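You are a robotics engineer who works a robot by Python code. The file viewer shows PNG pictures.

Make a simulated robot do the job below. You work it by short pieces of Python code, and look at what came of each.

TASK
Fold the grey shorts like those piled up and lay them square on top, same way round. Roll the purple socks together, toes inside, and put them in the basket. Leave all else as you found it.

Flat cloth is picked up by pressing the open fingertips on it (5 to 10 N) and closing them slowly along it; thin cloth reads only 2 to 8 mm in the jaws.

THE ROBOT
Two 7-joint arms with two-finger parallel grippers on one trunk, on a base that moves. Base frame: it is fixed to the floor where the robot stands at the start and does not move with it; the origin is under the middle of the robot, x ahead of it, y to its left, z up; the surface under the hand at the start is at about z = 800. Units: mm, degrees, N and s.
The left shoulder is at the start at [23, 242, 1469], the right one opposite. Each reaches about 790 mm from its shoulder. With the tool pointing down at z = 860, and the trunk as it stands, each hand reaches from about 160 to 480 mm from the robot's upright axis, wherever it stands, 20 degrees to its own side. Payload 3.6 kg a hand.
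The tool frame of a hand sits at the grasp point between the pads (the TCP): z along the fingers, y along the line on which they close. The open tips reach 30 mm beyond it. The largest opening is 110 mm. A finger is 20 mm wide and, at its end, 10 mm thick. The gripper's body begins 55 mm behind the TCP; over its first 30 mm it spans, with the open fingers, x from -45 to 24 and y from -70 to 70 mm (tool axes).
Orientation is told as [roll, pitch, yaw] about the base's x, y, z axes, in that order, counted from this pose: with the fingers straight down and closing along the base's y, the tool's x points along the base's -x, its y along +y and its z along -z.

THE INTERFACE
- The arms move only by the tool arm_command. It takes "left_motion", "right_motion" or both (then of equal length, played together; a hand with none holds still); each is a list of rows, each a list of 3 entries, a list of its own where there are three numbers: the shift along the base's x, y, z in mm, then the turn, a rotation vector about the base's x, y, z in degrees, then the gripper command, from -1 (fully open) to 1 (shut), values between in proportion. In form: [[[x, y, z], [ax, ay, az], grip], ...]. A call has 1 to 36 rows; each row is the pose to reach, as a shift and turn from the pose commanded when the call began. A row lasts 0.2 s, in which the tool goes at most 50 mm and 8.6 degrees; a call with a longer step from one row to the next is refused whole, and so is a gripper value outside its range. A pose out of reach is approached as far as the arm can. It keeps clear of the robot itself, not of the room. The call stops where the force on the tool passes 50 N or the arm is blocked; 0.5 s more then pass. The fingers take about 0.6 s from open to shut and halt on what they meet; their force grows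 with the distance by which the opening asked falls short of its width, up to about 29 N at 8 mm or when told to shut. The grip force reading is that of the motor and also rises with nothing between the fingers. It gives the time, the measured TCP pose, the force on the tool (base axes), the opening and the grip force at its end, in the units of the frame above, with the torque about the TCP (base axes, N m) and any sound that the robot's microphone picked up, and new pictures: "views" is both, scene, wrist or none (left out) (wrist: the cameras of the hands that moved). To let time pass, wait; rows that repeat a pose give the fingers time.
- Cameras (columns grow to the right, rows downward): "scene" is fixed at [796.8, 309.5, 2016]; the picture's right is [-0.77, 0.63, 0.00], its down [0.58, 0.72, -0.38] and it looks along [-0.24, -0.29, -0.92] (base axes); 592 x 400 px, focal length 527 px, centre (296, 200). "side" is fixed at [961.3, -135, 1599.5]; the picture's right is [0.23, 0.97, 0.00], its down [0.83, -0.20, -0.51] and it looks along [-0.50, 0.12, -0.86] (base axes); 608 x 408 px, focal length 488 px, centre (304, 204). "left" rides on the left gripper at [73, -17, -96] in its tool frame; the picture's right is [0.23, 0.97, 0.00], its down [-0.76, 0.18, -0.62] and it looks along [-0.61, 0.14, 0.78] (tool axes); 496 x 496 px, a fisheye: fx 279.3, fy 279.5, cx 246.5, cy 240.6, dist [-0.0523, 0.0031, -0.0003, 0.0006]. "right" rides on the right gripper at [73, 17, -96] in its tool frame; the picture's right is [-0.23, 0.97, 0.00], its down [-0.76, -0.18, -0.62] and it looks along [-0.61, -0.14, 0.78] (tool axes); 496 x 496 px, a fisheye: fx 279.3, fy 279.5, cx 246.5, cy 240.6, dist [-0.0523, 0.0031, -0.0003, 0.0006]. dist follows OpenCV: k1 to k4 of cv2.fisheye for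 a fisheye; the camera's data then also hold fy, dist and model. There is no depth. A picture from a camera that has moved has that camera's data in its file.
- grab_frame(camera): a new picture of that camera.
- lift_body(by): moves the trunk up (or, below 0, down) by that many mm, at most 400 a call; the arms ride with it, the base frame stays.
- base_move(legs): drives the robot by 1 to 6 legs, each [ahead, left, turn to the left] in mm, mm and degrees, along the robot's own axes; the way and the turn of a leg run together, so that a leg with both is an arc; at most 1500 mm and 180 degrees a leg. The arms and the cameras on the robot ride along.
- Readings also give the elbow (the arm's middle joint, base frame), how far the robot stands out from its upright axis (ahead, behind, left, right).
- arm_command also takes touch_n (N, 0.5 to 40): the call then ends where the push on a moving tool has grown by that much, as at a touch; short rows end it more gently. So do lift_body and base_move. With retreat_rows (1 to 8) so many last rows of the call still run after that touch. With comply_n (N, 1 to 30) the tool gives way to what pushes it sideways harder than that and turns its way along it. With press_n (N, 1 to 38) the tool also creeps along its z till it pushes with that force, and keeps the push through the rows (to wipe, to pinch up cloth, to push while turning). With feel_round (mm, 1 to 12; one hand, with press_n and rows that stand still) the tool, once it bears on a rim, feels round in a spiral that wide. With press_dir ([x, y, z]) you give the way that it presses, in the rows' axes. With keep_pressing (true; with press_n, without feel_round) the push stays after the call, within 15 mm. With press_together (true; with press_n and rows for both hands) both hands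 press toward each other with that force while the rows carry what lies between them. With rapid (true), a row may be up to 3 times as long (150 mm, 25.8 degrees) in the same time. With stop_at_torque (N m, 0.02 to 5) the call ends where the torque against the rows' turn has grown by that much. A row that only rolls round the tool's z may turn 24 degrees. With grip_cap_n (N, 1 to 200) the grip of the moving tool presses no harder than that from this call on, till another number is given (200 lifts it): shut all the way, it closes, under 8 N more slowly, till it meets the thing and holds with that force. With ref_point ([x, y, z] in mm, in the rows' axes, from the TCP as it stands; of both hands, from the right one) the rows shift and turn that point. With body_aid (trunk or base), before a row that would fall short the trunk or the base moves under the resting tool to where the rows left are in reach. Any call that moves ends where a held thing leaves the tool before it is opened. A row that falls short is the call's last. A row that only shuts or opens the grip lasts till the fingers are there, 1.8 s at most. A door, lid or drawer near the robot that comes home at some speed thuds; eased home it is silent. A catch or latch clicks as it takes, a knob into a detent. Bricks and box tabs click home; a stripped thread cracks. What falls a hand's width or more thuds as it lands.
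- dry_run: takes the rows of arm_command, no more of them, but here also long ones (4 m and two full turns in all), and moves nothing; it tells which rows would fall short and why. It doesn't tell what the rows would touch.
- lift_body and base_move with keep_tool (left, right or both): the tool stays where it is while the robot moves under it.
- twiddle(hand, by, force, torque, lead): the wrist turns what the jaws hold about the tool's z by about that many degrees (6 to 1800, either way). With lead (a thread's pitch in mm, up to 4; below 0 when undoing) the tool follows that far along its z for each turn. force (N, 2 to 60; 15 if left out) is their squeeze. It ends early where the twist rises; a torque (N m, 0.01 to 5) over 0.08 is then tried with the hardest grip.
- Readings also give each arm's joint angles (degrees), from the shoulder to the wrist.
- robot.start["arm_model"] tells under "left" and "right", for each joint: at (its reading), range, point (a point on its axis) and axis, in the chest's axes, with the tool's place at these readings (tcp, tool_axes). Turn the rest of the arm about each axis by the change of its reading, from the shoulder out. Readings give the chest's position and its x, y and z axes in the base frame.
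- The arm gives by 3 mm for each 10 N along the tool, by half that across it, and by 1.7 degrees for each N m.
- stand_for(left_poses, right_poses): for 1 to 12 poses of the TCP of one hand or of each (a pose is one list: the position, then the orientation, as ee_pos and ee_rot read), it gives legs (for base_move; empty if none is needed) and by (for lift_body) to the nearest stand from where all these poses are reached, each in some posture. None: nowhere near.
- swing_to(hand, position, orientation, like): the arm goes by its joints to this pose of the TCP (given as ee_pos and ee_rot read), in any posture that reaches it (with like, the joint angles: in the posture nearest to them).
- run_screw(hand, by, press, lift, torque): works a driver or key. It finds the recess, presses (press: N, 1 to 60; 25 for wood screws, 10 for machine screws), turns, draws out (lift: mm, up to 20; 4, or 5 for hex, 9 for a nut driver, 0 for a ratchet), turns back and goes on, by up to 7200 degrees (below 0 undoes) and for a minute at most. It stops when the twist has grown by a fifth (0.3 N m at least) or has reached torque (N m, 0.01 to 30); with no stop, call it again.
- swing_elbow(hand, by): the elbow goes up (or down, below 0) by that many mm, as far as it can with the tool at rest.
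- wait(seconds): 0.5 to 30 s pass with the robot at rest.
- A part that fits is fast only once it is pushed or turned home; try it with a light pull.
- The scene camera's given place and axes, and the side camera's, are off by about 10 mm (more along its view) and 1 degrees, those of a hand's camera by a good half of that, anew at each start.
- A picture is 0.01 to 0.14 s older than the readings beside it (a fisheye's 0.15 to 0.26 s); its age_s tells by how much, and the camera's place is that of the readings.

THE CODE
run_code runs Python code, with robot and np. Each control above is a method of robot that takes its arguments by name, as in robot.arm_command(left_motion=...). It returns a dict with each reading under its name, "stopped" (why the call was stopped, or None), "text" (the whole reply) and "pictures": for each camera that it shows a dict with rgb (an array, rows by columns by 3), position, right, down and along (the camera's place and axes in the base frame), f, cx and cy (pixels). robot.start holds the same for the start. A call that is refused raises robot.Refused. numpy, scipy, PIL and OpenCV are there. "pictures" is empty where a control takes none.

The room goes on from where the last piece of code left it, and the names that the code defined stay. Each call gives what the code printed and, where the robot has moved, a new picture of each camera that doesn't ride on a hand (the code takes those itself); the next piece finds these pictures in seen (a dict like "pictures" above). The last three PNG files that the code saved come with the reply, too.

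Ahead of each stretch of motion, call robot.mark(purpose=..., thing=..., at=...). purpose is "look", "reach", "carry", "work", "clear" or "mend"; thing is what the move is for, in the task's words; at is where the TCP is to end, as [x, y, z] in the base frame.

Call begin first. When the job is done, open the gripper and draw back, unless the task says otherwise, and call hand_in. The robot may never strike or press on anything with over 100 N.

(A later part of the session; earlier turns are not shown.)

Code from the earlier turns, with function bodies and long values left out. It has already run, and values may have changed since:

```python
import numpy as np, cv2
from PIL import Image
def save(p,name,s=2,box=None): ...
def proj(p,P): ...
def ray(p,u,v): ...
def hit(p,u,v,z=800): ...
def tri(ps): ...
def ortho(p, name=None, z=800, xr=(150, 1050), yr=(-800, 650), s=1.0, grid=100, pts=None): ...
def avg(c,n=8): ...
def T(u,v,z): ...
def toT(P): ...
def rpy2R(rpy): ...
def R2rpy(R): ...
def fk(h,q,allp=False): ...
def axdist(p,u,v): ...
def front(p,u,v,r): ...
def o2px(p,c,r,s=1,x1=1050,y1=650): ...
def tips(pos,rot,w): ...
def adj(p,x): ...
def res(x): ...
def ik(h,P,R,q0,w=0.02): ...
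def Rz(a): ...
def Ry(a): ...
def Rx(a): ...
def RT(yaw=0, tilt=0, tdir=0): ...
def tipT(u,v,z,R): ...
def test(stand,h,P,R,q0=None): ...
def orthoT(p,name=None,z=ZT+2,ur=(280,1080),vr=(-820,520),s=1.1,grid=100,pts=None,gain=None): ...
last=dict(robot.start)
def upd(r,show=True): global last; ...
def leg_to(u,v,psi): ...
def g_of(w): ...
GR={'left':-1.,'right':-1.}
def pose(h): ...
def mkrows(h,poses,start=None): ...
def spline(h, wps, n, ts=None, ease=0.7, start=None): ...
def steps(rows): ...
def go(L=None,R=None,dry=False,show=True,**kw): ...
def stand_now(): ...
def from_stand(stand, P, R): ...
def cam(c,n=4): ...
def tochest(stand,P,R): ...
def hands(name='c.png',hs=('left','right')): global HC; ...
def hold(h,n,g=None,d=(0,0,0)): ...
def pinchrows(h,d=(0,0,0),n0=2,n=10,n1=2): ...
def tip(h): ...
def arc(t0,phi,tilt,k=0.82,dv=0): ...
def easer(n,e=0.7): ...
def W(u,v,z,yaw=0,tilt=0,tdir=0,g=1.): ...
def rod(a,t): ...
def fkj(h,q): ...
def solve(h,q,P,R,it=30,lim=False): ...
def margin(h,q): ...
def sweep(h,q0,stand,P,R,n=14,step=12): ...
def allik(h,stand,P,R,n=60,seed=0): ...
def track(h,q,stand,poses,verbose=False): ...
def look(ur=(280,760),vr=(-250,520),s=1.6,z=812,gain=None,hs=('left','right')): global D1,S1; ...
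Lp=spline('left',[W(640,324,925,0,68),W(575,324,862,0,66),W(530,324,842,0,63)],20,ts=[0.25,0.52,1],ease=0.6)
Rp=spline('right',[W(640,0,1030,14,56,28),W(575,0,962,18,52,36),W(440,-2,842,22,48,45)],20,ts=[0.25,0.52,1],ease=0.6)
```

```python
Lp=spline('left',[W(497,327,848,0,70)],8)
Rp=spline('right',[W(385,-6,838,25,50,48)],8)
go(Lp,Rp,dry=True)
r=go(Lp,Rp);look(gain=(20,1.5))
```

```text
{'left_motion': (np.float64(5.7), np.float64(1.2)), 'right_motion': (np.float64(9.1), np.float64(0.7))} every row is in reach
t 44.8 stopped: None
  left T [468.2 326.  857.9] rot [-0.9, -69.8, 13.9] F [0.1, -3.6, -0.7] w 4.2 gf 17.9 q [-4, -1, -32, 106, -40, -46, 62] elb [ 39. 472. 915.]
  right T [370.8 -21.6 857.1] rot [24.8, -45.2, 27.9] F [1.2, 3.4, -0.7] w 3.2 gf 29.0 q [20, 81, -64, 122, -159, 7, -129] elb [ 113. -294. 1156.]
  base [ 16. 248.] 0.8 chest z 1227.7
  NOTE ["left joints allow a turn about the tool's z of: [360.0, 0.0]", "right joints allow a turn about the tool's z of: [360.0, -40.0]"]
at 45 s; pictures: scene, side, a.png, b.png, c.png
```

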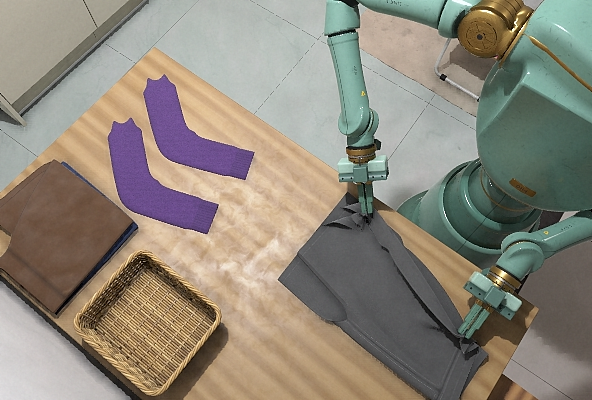

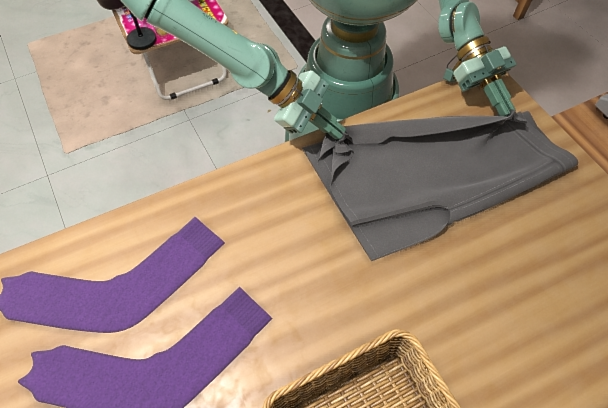

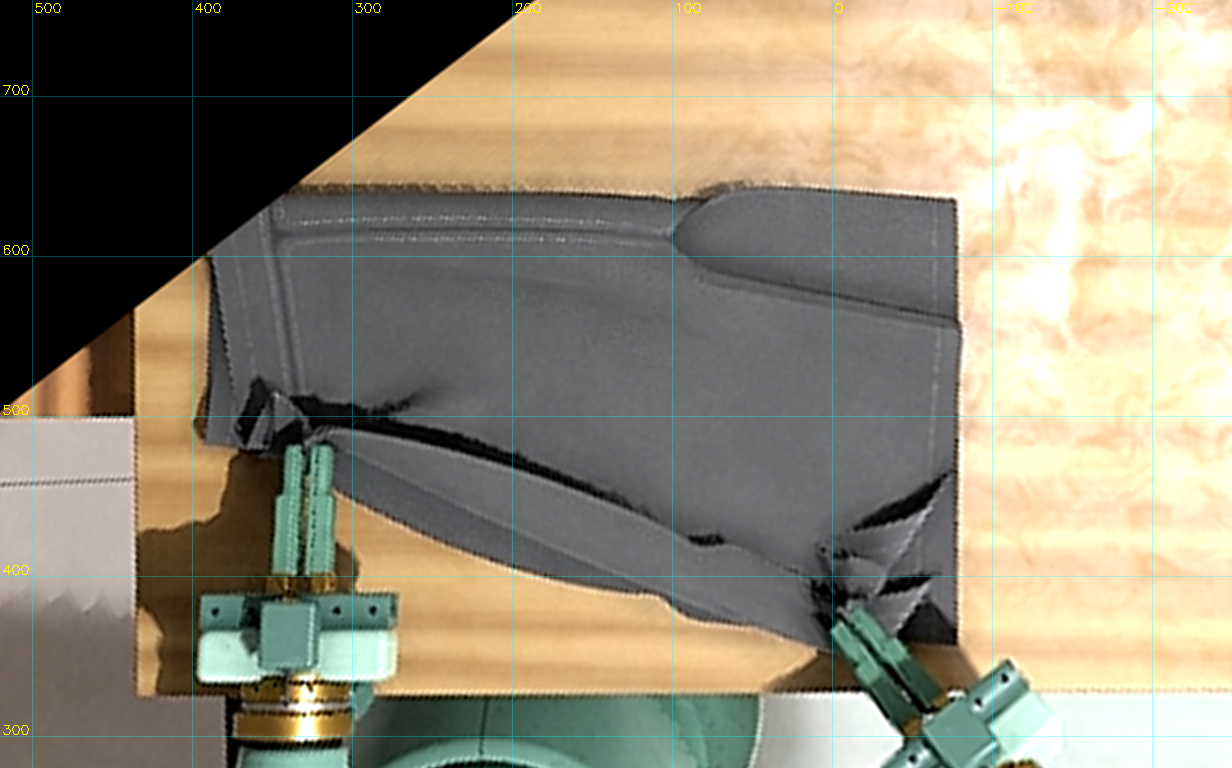

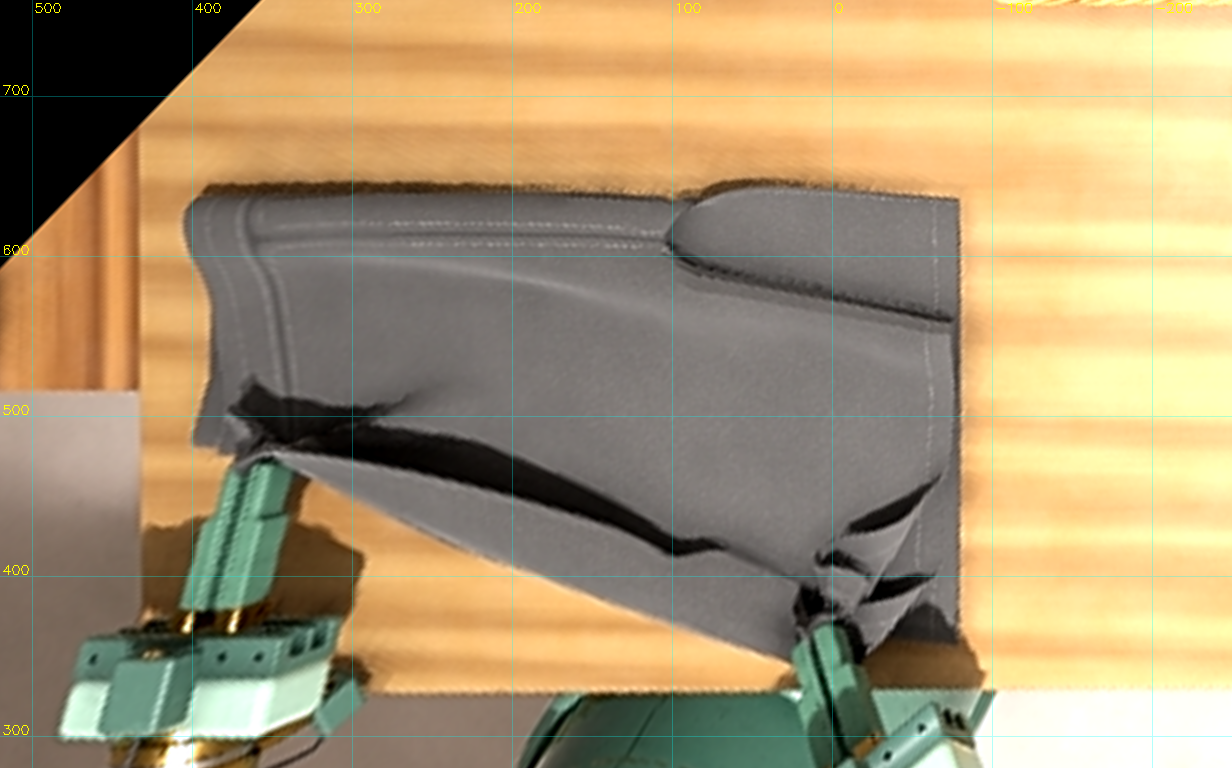

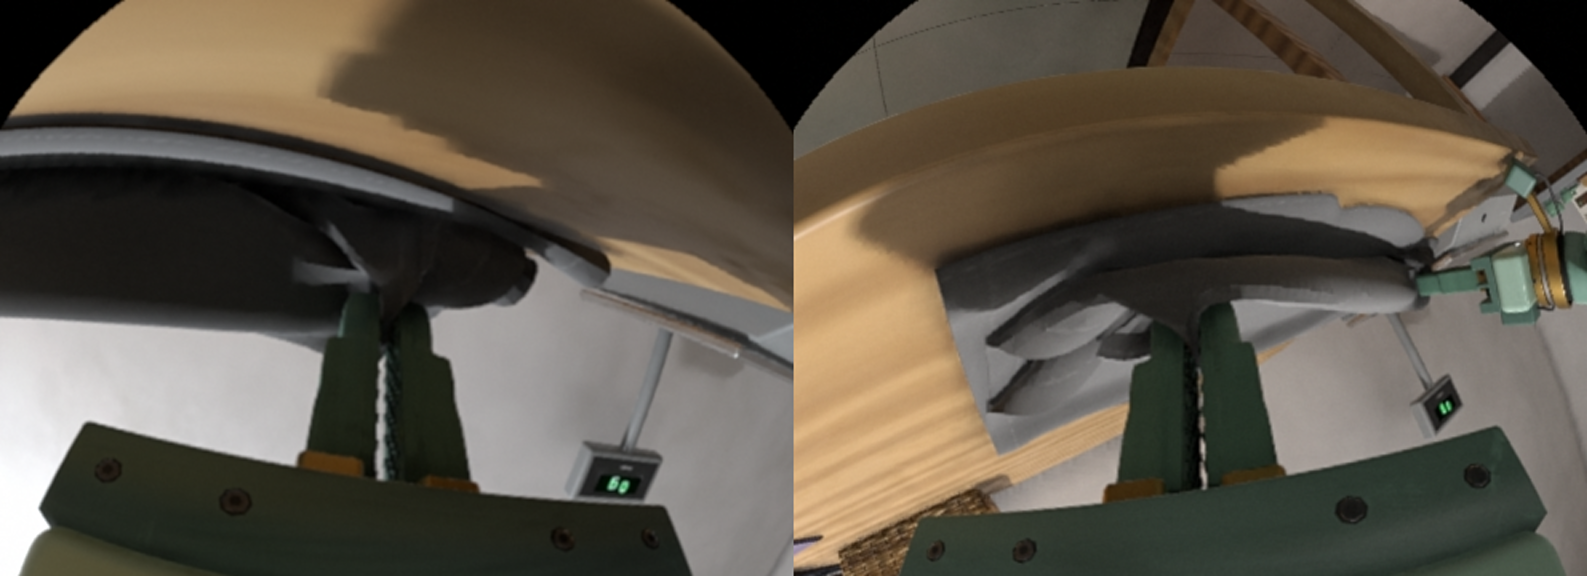

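```python
robot.mark(purpose='mend',thing='grey shorts: ease the upper half back',at=list(T(430,-18,855)))
Lp=spline('left',[W(515,325,836,0,63),W(545,325,835,0,61)],10)
Rp=spline('right',[W(410,-3,830,25,50,48),W(448,-2,830,25,50,48)],10)
r=go(Lp,Rp);look(gain=(20,1.5))
```

```text
t 47.5 stopped: None
  left T [518.9 324.8 850.4] rot [0.0, -61.2, 13.4] F [-0.1, -2.1, -0.3] w 4.2 gf 17.4 q [6, -4, -28, 100, -22, -55, 51] elb [ 95. 454. 915.]
  right T [432.4 -20.6 849.6] rot [24.8, -44.8, 27.6] F [0.0, 0.9, -0.6] w 3.2 gf 28.8 q [56, 74, -95, 112, -134, 6, -147] elb [ 166. -283. 1151.]
  base [ 16. 248.] 0.8 chest z 1227.7
  NOTE ["left joints allow a turn about the tool's z of: [340.0, 0.0]", "right joints allow a turn about the tool's z of: [360.0, -60.0]"]
at 47 s; pictures: scene, side, a.png, b.png, c.png
```

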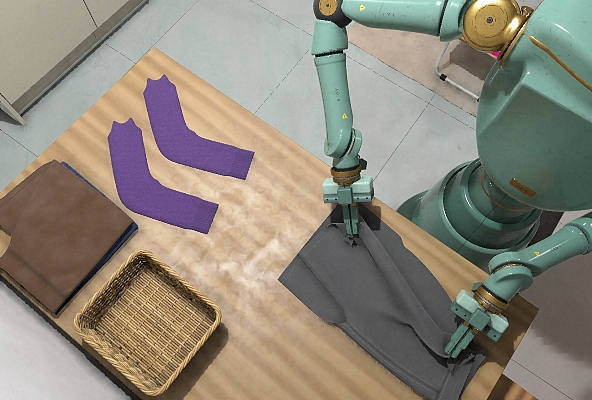

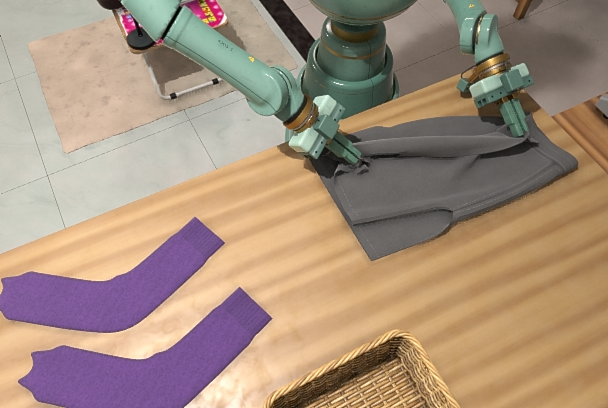

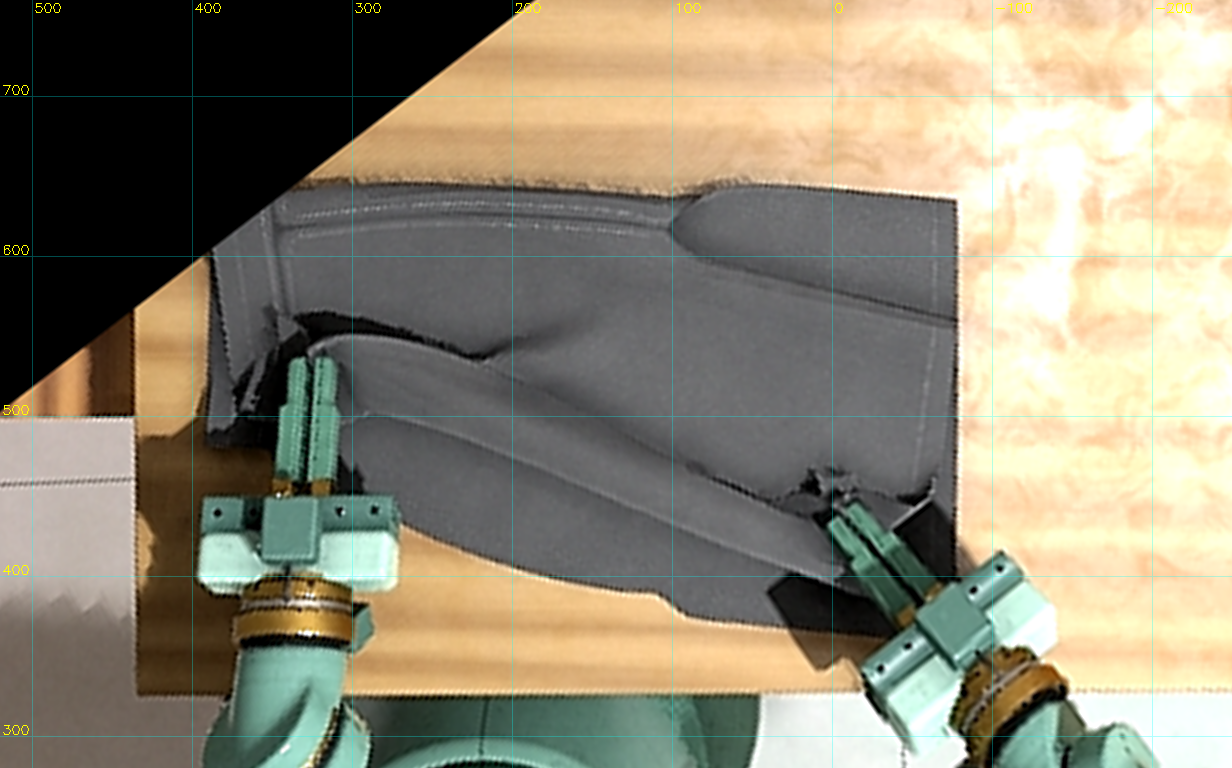

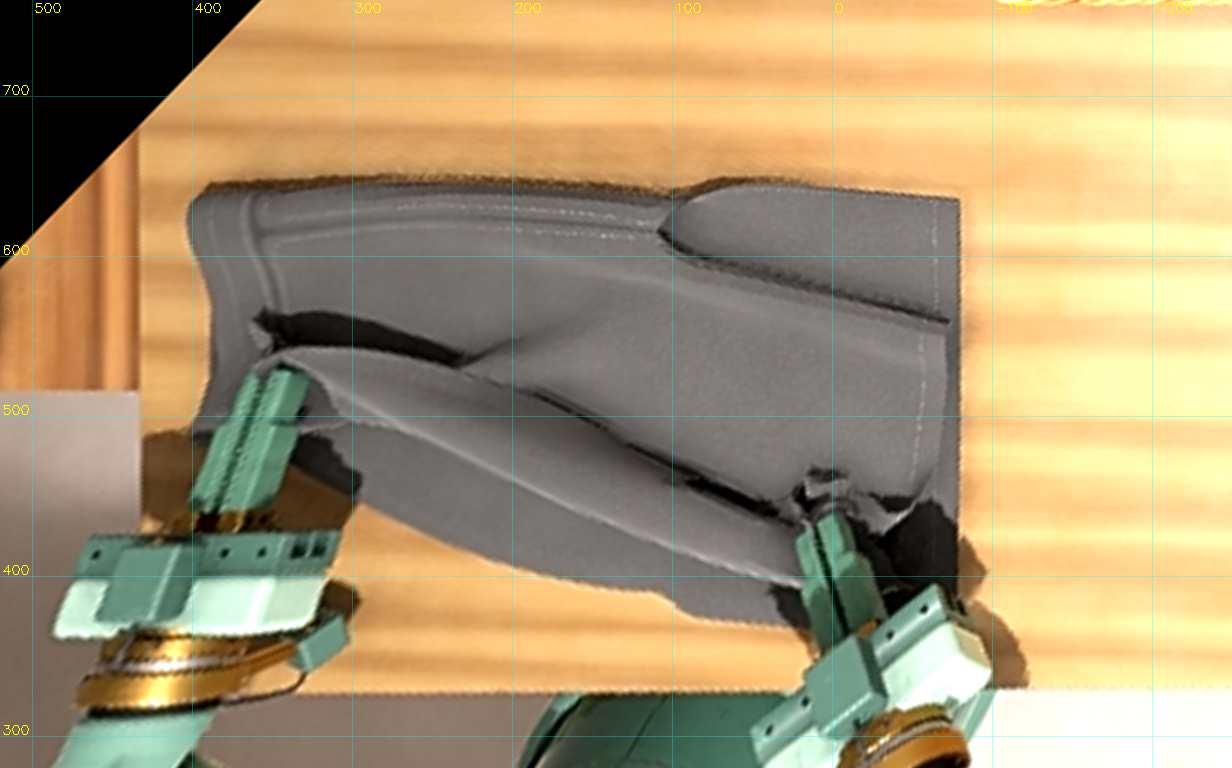

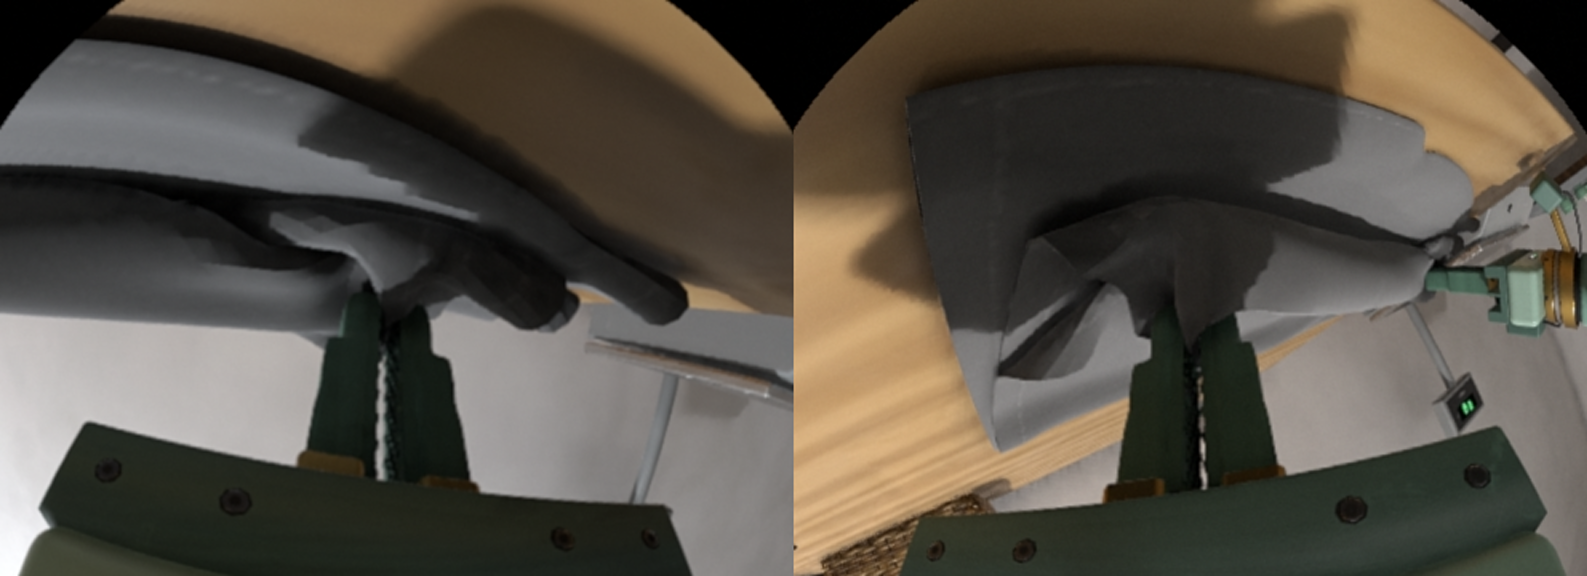

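```python
robot.mark(purpose='mend',thing='grey shorts: re-lay the upper half with the crease on the centre seam',at=list(T(440,-18,862)))
Lp=spline('left',[W(555,324,885,0,66),W(610,324,945,0,68),W(672,324,1003,0,68),W(715,324,982,0,66)],18,ts=[0.2,0.45,0.8,1],ease=0.6)
Rp=spline('right',[W(465,0,910,22,50,44),W(555,0,1005,20,52,38),W(672,0,1113,10,60,20),W(718,0,1090,10,60,20)],18,ts=[0.2,0.45,0.8,1],ease=0.6)
GRs=dict(GR)
Lp2=spline('left',[W(655,324,922,0,68),W(592,324,862,0,66),W(545,324,842,0,63)],18,ts=[0.25,0.52,1],ease=0.6,start=Lp[-1][:2])
Rp2=spline('right',[W(658,0,1025,14,56,28),W(593,0,958,18,52,36),W(460,-2,842,22,48,45)],18,ts=[0.25,0.52,1],ease=0.6,start=Rp[-1][:2])
go(Lp+Lp2,Rp+Rp2,dry=True)
r=go(Lp+Lp2,Rp+Rp2);look(gain=(20,1.5))
```

```text
{'left_motion': (np.float64(25.4), np.float64(1.2)), 'right_motion': (np.float64(38.8), np.float64(4.7))} every row is in reach
t 55.0 stopped: None
  left T [518.7 324.6 855.2] rot [0.6, -63.1, 12.7] F [0.4, -1.3, -0.4] w 4.2 gf 17.9 q [5, -4, -28, 100, -24, -54, 52] elb [ 92. 454. 915.]
  right T [443.7 -17.4 862.3] rot [23.8, -43.3, 25.8] F [0.6, 0.4, -1.0] w 3.2 gf 28.9 q [50, 74, -85, 114, -134, 14, -149] elb [ 163. -282. 1145.]
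  base [ 16. 248.] 0.8 chest z 1227.3
  NOTE ["left joints allow a turn about the tool's z of: [340.0, 0.0]", "right joints allow a turn about the tool's z of: [360.0, -60.0]"]
at 55 s; pictures: scene, side, a.png, b.png, c.png
```

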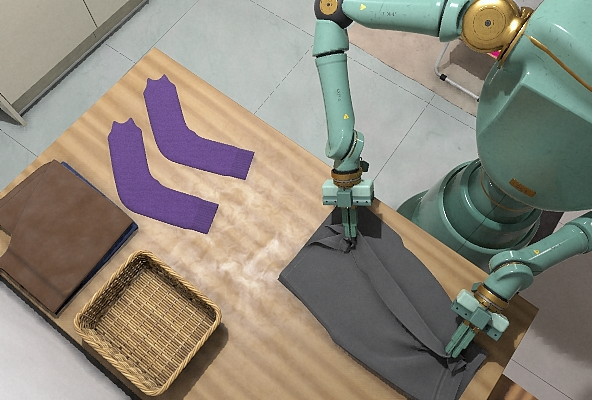

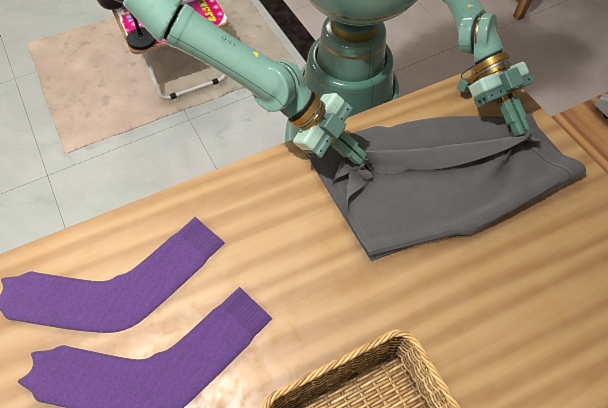

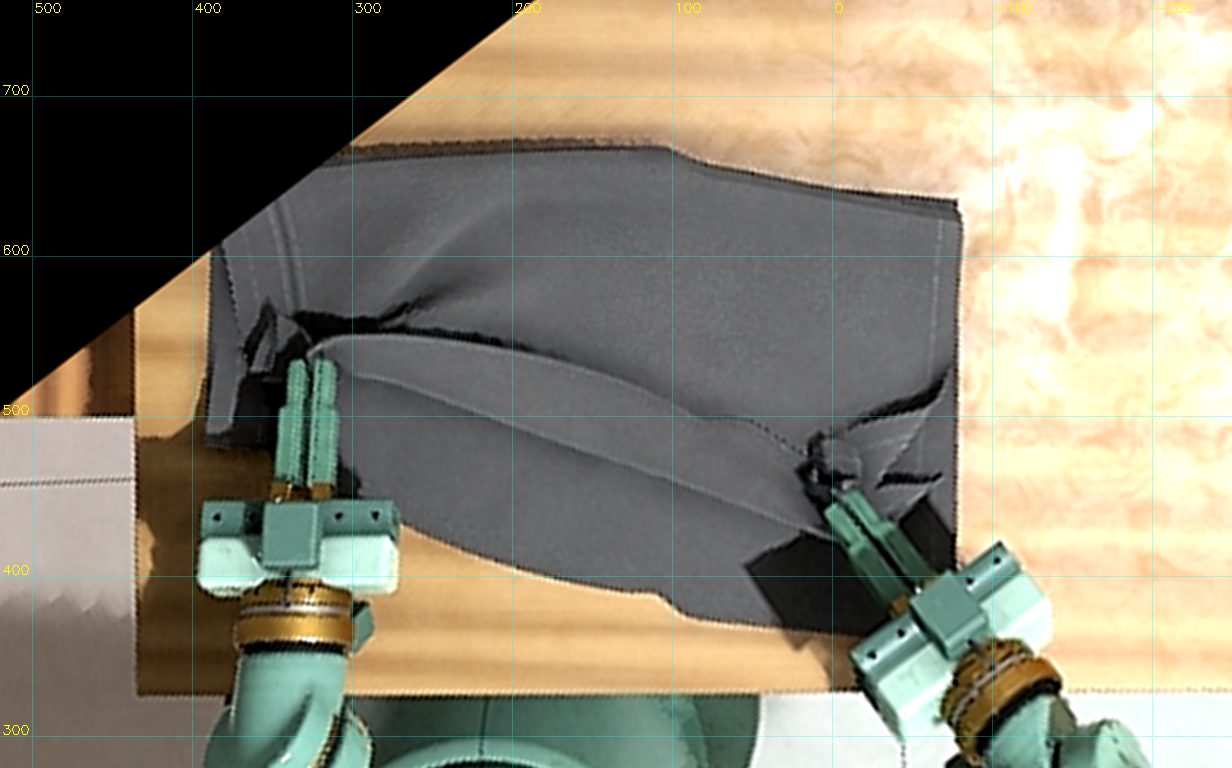

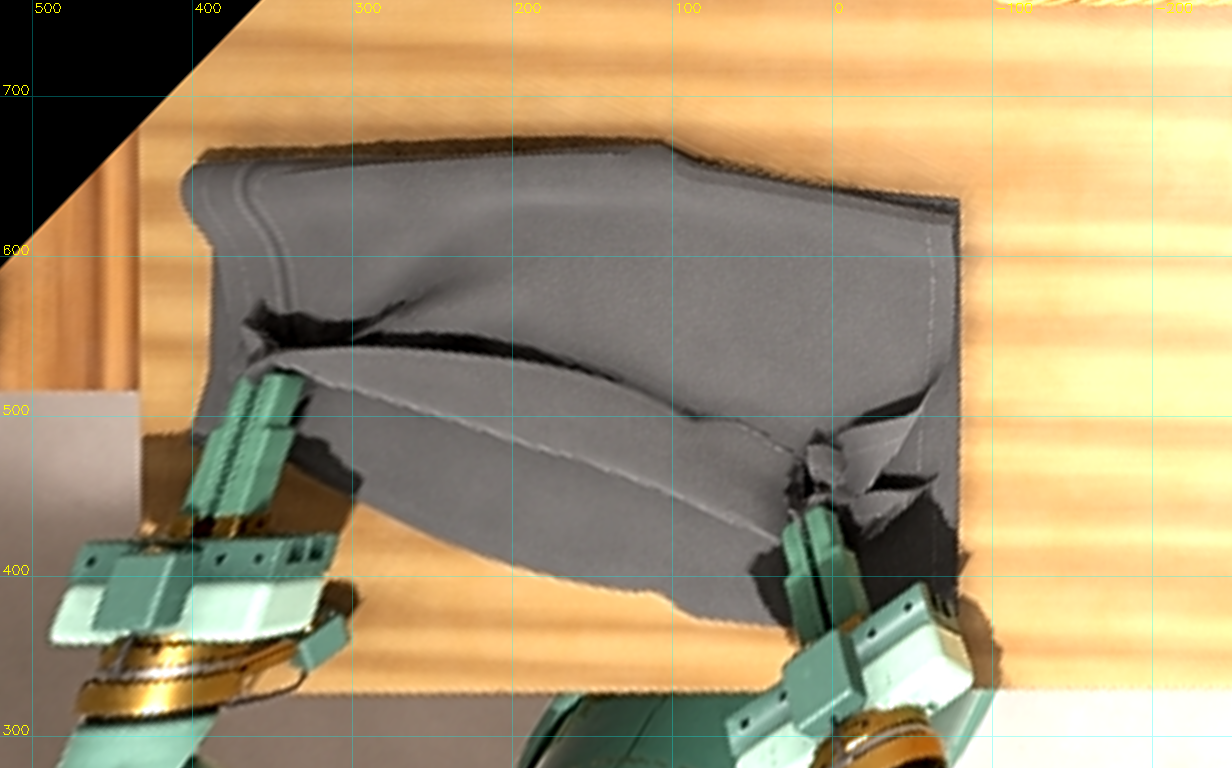

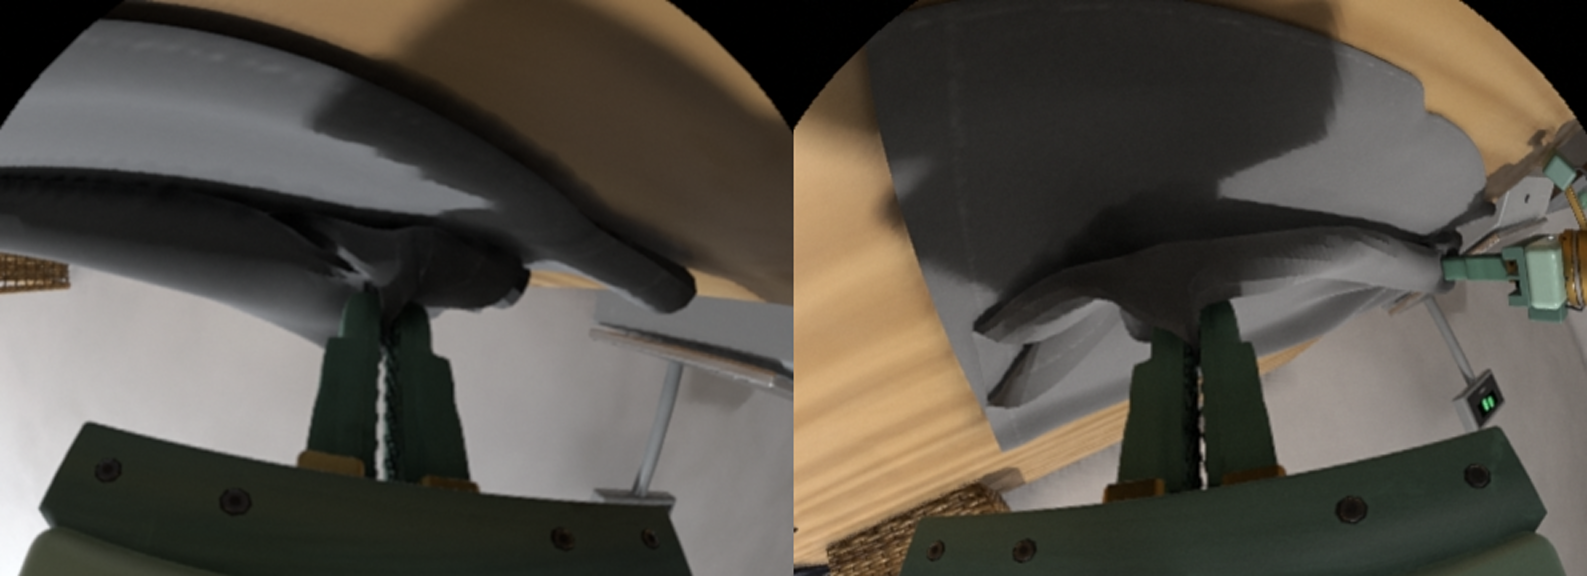

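```python
robot.mark(purpose='clear',thing='grey shorts',at=list(T(350,-60,920)))
g45=g_of(45)
Lp=spline('left',[W(543,326,843,0,63,g=g45),W(490,345,875,0,60,g=g45),W(440,370,915,0,50,g=g45)],11,ts=[0.3,0.7,1],ease=0.3)
Rp=spline('right',[W(458,-4,843,22,48,45,g=g45),W(410,-30,872,22,46,48,g=g45),W(385,-50,915,22,40,50,g=g45)],11,ts=[0.3,0.7,1],ease=0.3)
go(Lp,Rp,dry=True)
r=go(Lp,Rp);look(gain=(20,1.5))
```

```text
{'left_motion': (np.float64(21.7), np.float64(3.2)), 'right_motion': (np.float64(19.8), np.float64(2.0))} every row is in reach
t 58.4 stopped: None
  left T [416.9 370.1 934.6] rot [-0.3, -50.1, 12.8] F [0.0, -0.8, -0.1] w 44.8 gf 0.0 q [-5, -2, -28, 135, 3, -92, 45] elb [ 38. 468. 914.]
  right T [372.2 -64.7 937.5] rot [21.5, -34.4, 28.1] F [0.2, -0.1, -0.8] w 44.5 gf 0.1 q [6, 98, -38, 130, -104, 20, -172] elb [ 107. -302. 1252.]
  base [ 16. 248.] 0.8 chest z 1226.9
  NOTE ["left joints allow a turn about the tool's z of: [350.0, 0.0]", "right joints allow a turn about the tool's z of: [340.0, -70.0]"]
at 58 s; pictures: scene, side, a.png, b.png, c.png
```

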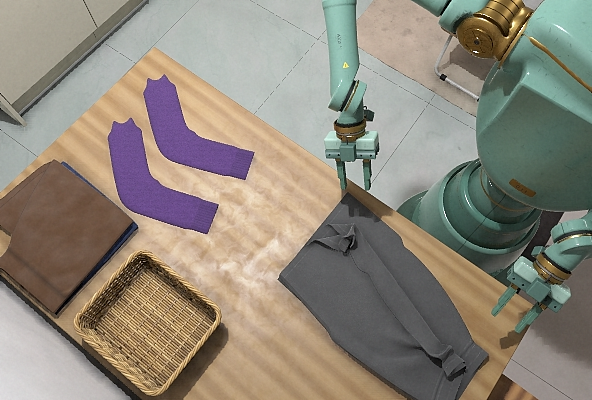

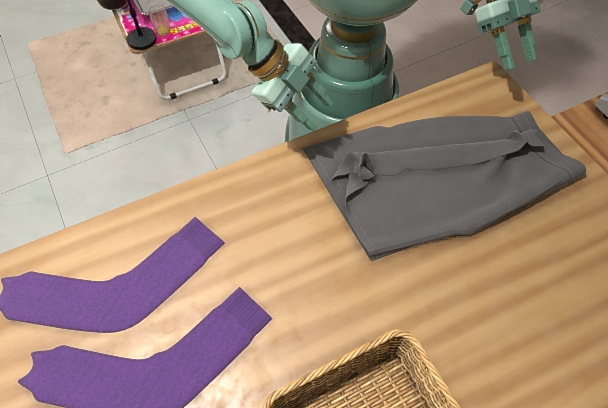

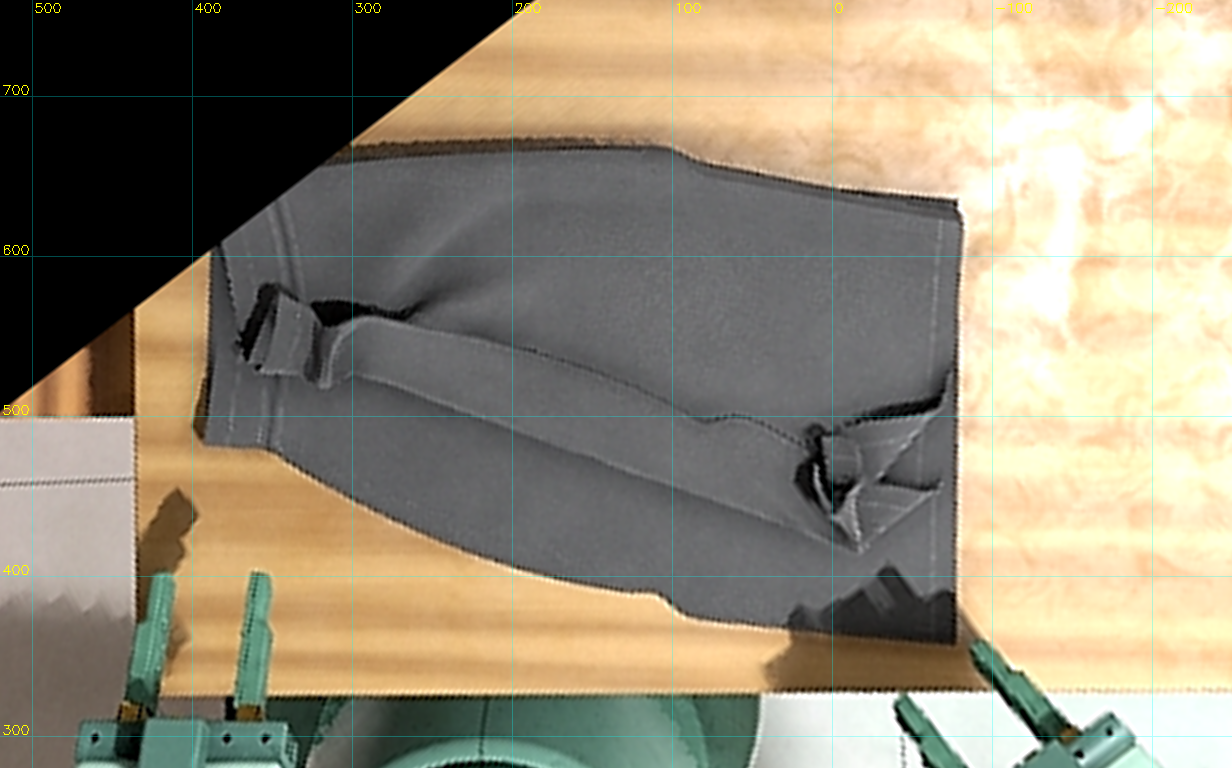

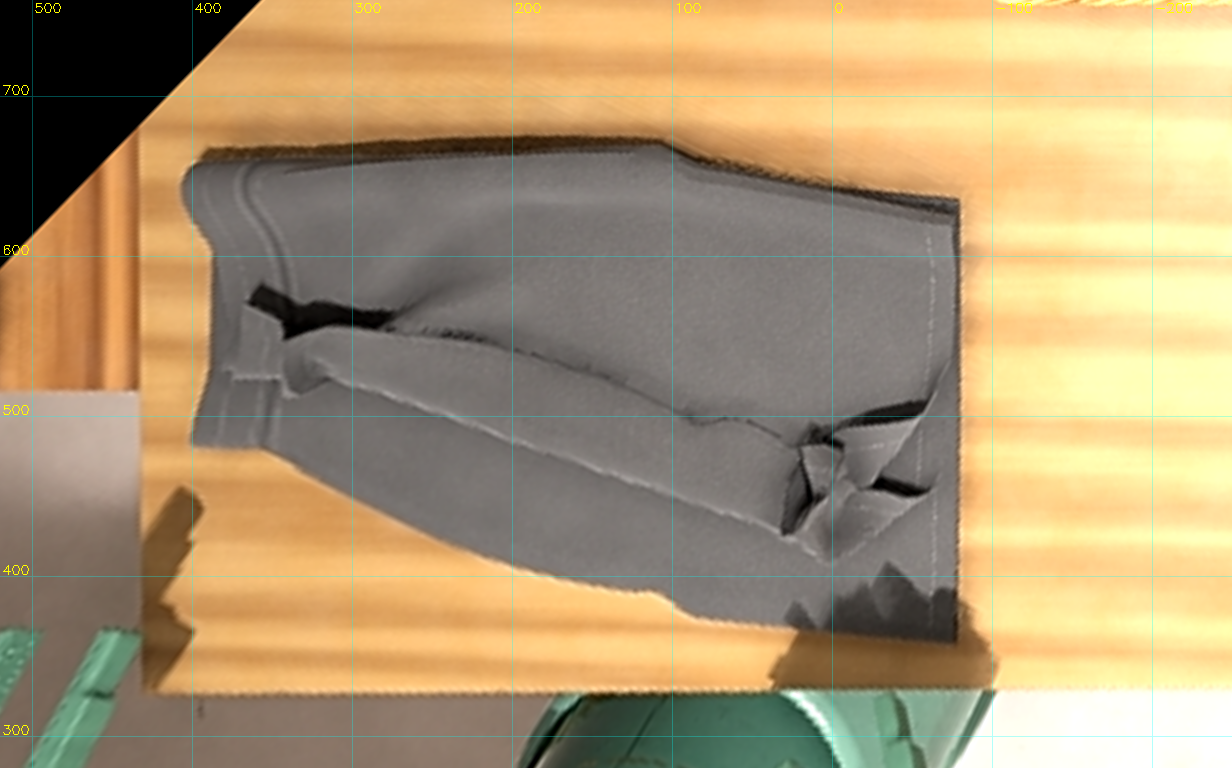

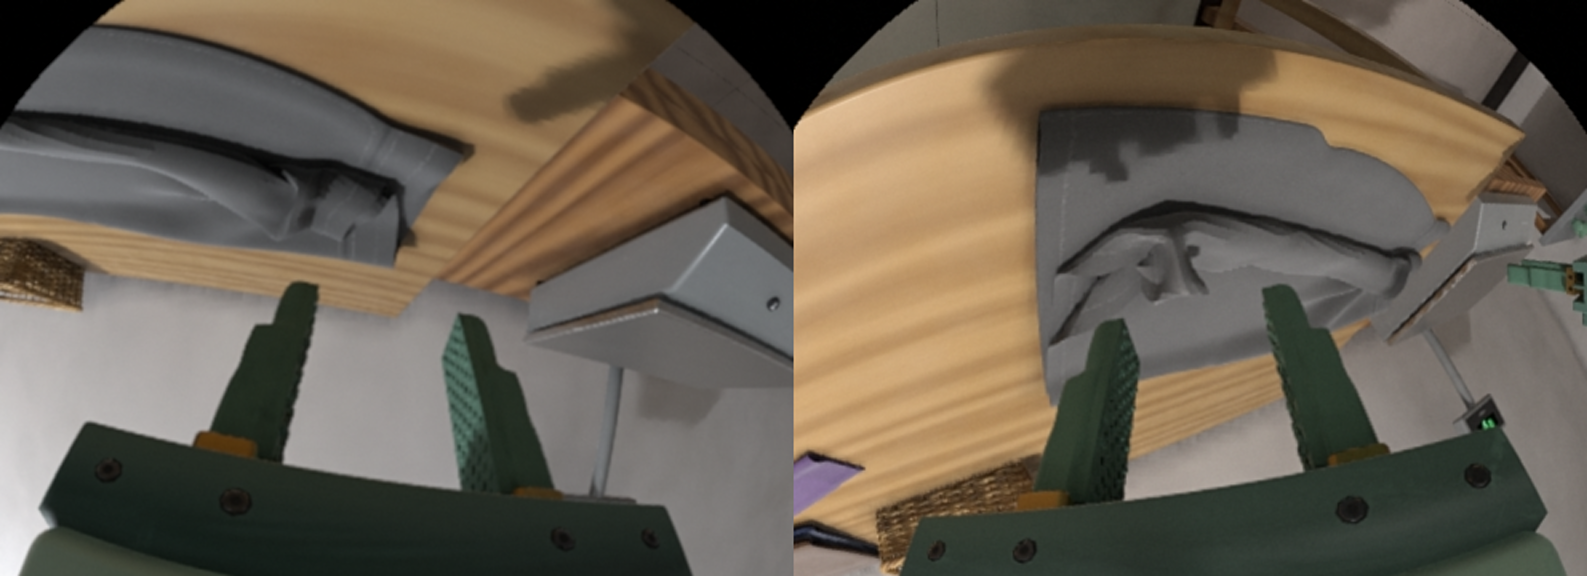

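```python
S1=cam('scene',12);D1=cam('side',12);L1=cam('left',6);R1=cam('right',6)
def crop(p,Pt,hw=35,s=8,gain=(20,1.7)):
    u,v=proj(p,T(*Pt));u0,v0=int(u-hw),int(v-hw)
    M=np.array([[s,0,-(u0-0.5)*s-0.5],[0,s,-(v0-0.5)*s-0.5]],float)
    a=cv2.warpAffine(np.clip((np.asarray(p['rgb'],float)-gain[0])*gain[1],0,255).astype(np.uint8),M,(int(2*hw*s),int(2*hw*s)),flags=cv2.INTER_CUBIC)
    st=10 if hw<=45 else 20
    for k in range(int(np.ceil(u0/st))*st,u0+2*hw,st):
        c=int((k-u0+0.5)*s);cv2.line(a,(c,0),(c,8),(255,0,0),1);cv2.putText(a,str(k),(c-12,20),0,0.4,(255,0,0),1)
    for k in range(int(np.ceil(v0/st))*st,v0+2*hw,st):
        c=int((k-v0+0.5)*s);cv2.line(a,(0,c),(8,c),(255,0,0),1);cv2.putText(a,str(k),(10,c+4),0,0.4,(255,0,0),1)
    return a
Image.fromarray(np.hstack([crop(S1,(465,-15,830)),crop(D1,(465,-15,830)),crop(R1,(465,-15,830),70,4)])).save('a.png')
Image.fromarray(np.hstack([crop(S1,(550,335,830)),crop(D1,(550,335,830)),crop(L1,(550,335,830),70,4)])).save('b.png')
```

```text
at 58 s; pictures: a.png, b.png
```

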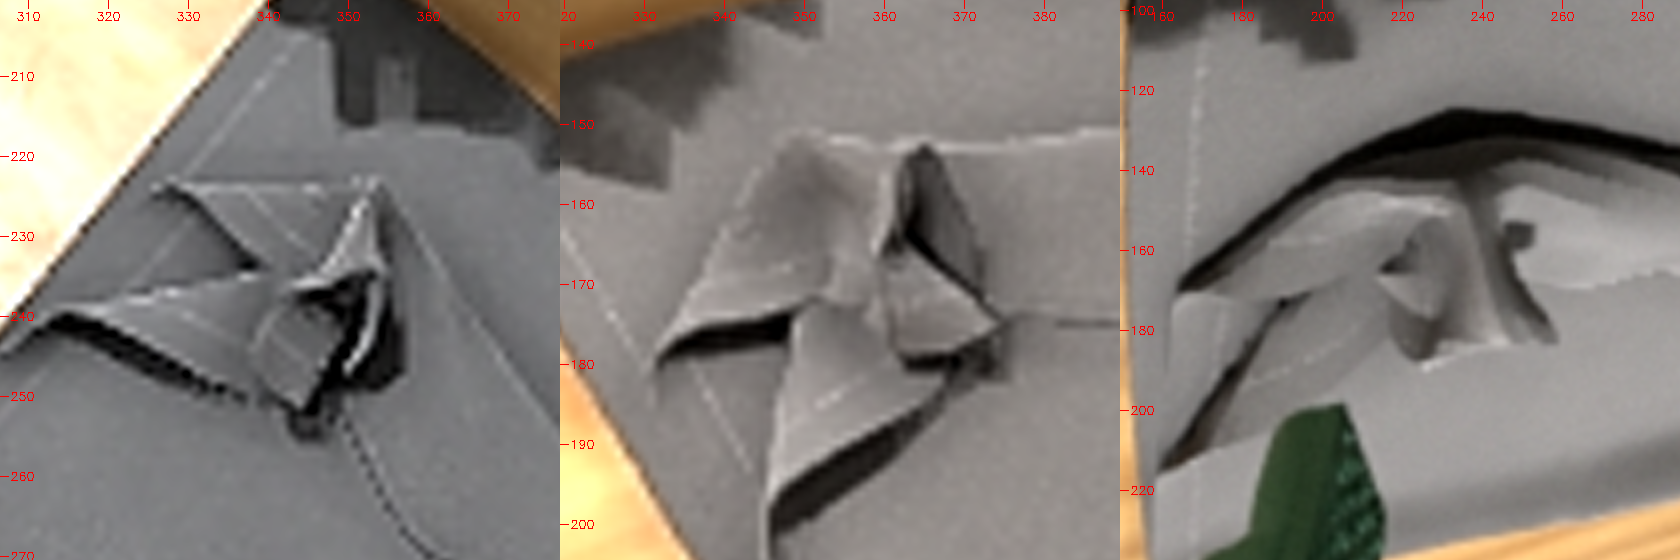

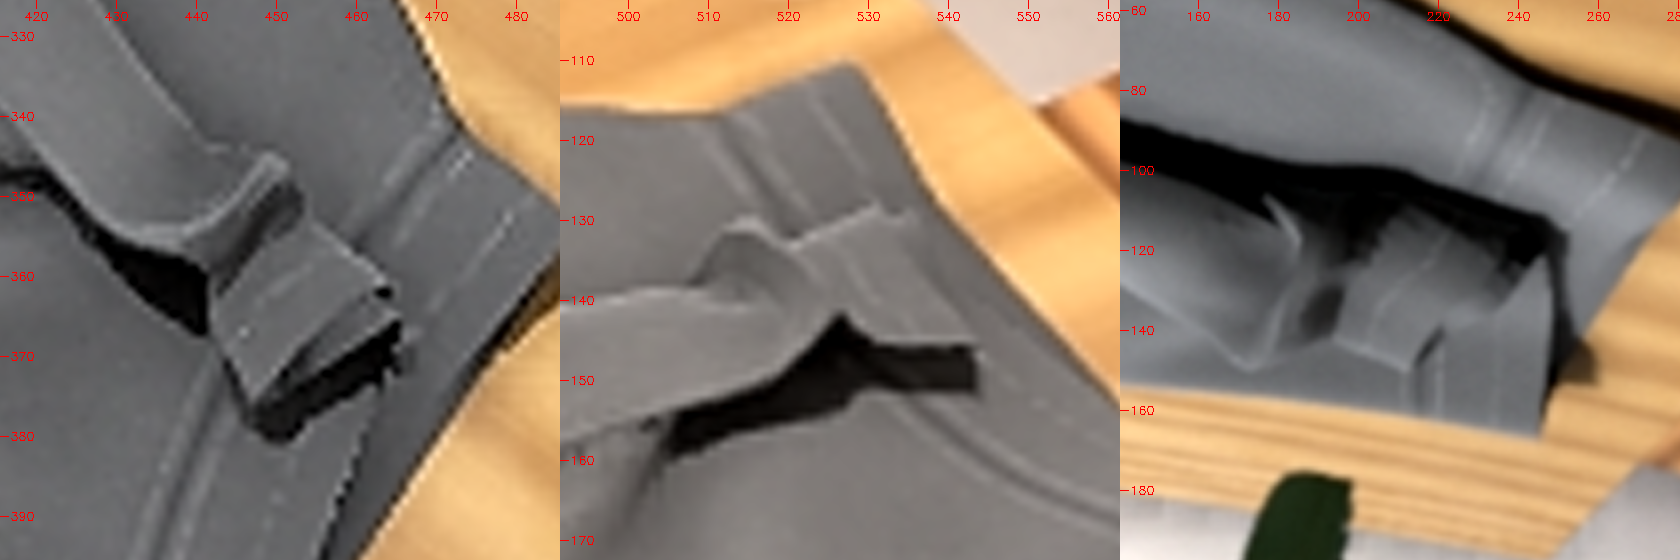

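```python
def t3(nm,*obs):
    X,e=tri(obs);print(nm,np.round(toT(X)),np.round(e,1));return toT(X)
t3('hem corner',(S1,345.3,252),(D1,373.5,176),(R1,224,189))
t3('hem corner2',(S1,338,245.5),(D1,361.5,178.5),(R1,214,166))
t3('tab base',(S1,343.5,237),(D1,360,166))
t3('ridge far',(S1,350,249),(D1,374,175),(R1,257,182))
t3('ridge near',(S1,353,235),(D1,364,153))
t3('nose',(S1,353.5,223.5),(D1,349.5,152))
t3('inner tip',(S1,326,224),(D1,331.5,180),(R1,164,170))
t3('outer tip',(S1,313,240),(D1,345.7,197),(R1,162,211))
t3('waist corner',(S1,447,376),(D1,543,145),(L1,213,150))
t3('wb seam end',(S1,442,364),(D1,526.5,142),(L1,194,142))
t3('w nose',(S1,464,362),(D1,531.5,128.5))
t3('w ridge',(S1,450,346),(D1,515,130),(L1,177,106))
t3('w ridge top',(S1,436,356),(D1,517,149),(L1,174,148))
t3('step',(S1,374,272) ,(D1,408,172))
t3('crease waist',(S1,420,399),(D1,565,186))
```

```text
hem corner [495.   4. 834.] [ 7.7  2.6 10.1]
hem corner2 [482. -12. 815.] [3.4 3.7 1.7]
tab base [471. -11. 849.] [0.2 0.2]
ridge far [486.  17. 838.] [ 4.  10.9  9.4]
ridge near [457.   4. 864.] [0.8 0.8]
nose [430. -12. 846.] [1.5 1.5]
inner tip [460. -66. 822.] [0.8 1.6 1.1]
outer tip [513. -67. 832.] [2.1 4.5 5.2]
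waist corner [583. 340. 842.] [1.2 1.2 0.4]
wb seam end [566. 318. 841.] [4.  4.7 1.6]
w nose [535. 355. 833.] [0.3 0.3]
w ridge [523. 312. 832.] [ 3.2  9.  11.6]
w ridge top [567. 296. 846.] [3.6 9.  6.8]
step [486.  92. 793.] [7.7 7.7]
crease waist [664. 322. 830.] [8.1 8.1]
at 58 s; pictures: none, as the robot has not moved
```

```python
st2=(105,225,0,1228)
for h,w0,w1 in [('left',W(592,275,812,58,0),W(545,304,812,58,0)),('right',W(520,38,812,-60,0),W(472,10,812,-60,0))]:
    P,R=pose(h);p,r,Rc,o=tochest(stand_now(),P,R);_,_,Rc2,o2=tochest(st2,P,R)
    start=(Rc2@p+o2,Rc2@r)
    path=spline(h,[w0],10,start=start)+spline(h,[w1],4,start=w0[:2])
    o=track(h,last[h+'_joint angles'],st2,path)
    print(h,[round(a[0]) for a in o],[round(a[1]) for a in o],np.round(o[9][2]),np.round(o[-1][2]),np.round(o[-1][3]))
```

```text
left [11, 15, 20, 24, 22, 21, 22, 24, 24, 22, 20, 17, 15, 14] [0, 0, 0, 0, 0, 0, 0, 0, 0, 0, 0, 0, 0, 0] [  50.    7.  -55.   77.   81. -122.  150.] [  38.   11.  -46.   93.   82. -136.  158.] [346. 505. 972.]
right [13, 12, 11, 12, 10, 9, 12, 18, 26, 31, 32, 30, 28, 27] [0, 0, 0, 0, 0, 0, 0, 0, 0, 0, 0, 0, 0, 0] [  81.   41. -108.  106. -133.   80.  -72.] [  83.   49. -113.  117. -137.   77.  -66.] [ 383. -233. 1162.]
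at 58 s; pictures: none, as the robot has not moved
```

```python
robot.mark(purpose='mend',thing='grey shorts: smooth out the turned-back edge',at=list(T(520,38,840)))
r=upd(robot.base_move(legs=[leg_to(105,225,0)]))
g2=g_of(3)
Lp=spline('left',[W(575,295,900,45,12,-20,g=g2),W(594,272,850,58,8,-122,g=g2)],14,ts=[0.65,1])
Lp=spline('left',[W(575,295,900,42,14,0,g=g2),W(594,272,850,58,0,0,g=g2)],14,ts=[0.65,1])
Rp=spline('right',[W(510,15,895,-42,8,45,g=g2),W(523,40,848,-60,0,0,g=g2)],14,ts=[0.68,1])
go(Lp,Rp,dry=True)
```

```text
t 60.9 stopped: None
  left T [507.7 340.8 933.7] rot [-0.2, -50.1, 12.5] F [0.2, -0.8, 0.2] w 44.8 gf 0.0 q [-4, 0, -29, 135, 3, -94, 49] elb [136. 456. 913.]
  right T [457.4 -93.3 937.2] rot [21.5, -34.4, 27.3] F [0.1, 0.0, -0.6] w 44.5 gf 0.0 q [6, 98, -38, 130, -104, 20, -172] elb [ 189. -327. 1252.]
  base [105. 228.] -0.1 chest z 1226.8
{'left_motion': (np.float64(14.2), np.float64(7.8)), 'right_motion': (np.float64(15.8), np.float64(9.5))} every row is in reach
at 61 s; pictures: scene, side
```

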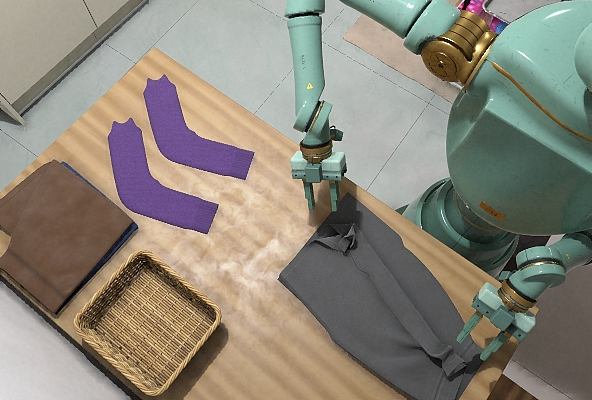

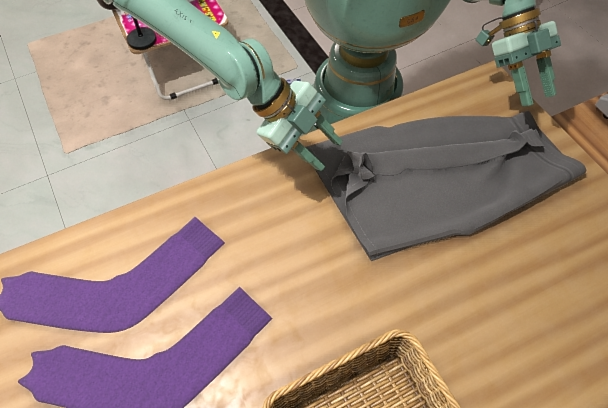

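```python
Lp=spline('left',[W(575,295,900,42,14,0,g=g2),W(594,272,845,58,0,0,g=g2)],17,ts=[0.65,1],ease=0.6)
Rp=spline('right',[W(510,15,895,-42,8,45,g=g2),W(523,40,843,-60,0,0,g=g2)],17,ts=[0.68,1],ease=0.6)
r=go(Lp,Rp);look(gain=(20,1.5))
```

```text
t 67.6 stopped: None
  left T [594.4 271.8 875.1] rot [0.1, -0.2, 70.9] F [-0.4, -0.2, 0.2] w 2.9 gf 0.0 q [51, 6, -52, 80, 87, -132, 157] elb [ 399.  480. 1015.]
  right T [523.1  40.3 872.8] rot [-0.3, -0.1, -47.0] F [-0.1, -0.1, -0.1] w 2.2 gf 0.0 q [60, 42, -74, 109, -153, 109, -92] elb [ 371. -205. 1081.]
  base [105. 228.] -0.1 chest z 1226.4
  NOTE ["left joints allow a turn about the tool's z of: [320.0, -30.0]", "right joints allow a turn about the tool's z of: [270.0, -110.0]"]
at 68 s; pictures: scene, side, a.png, b.png, c.png
```

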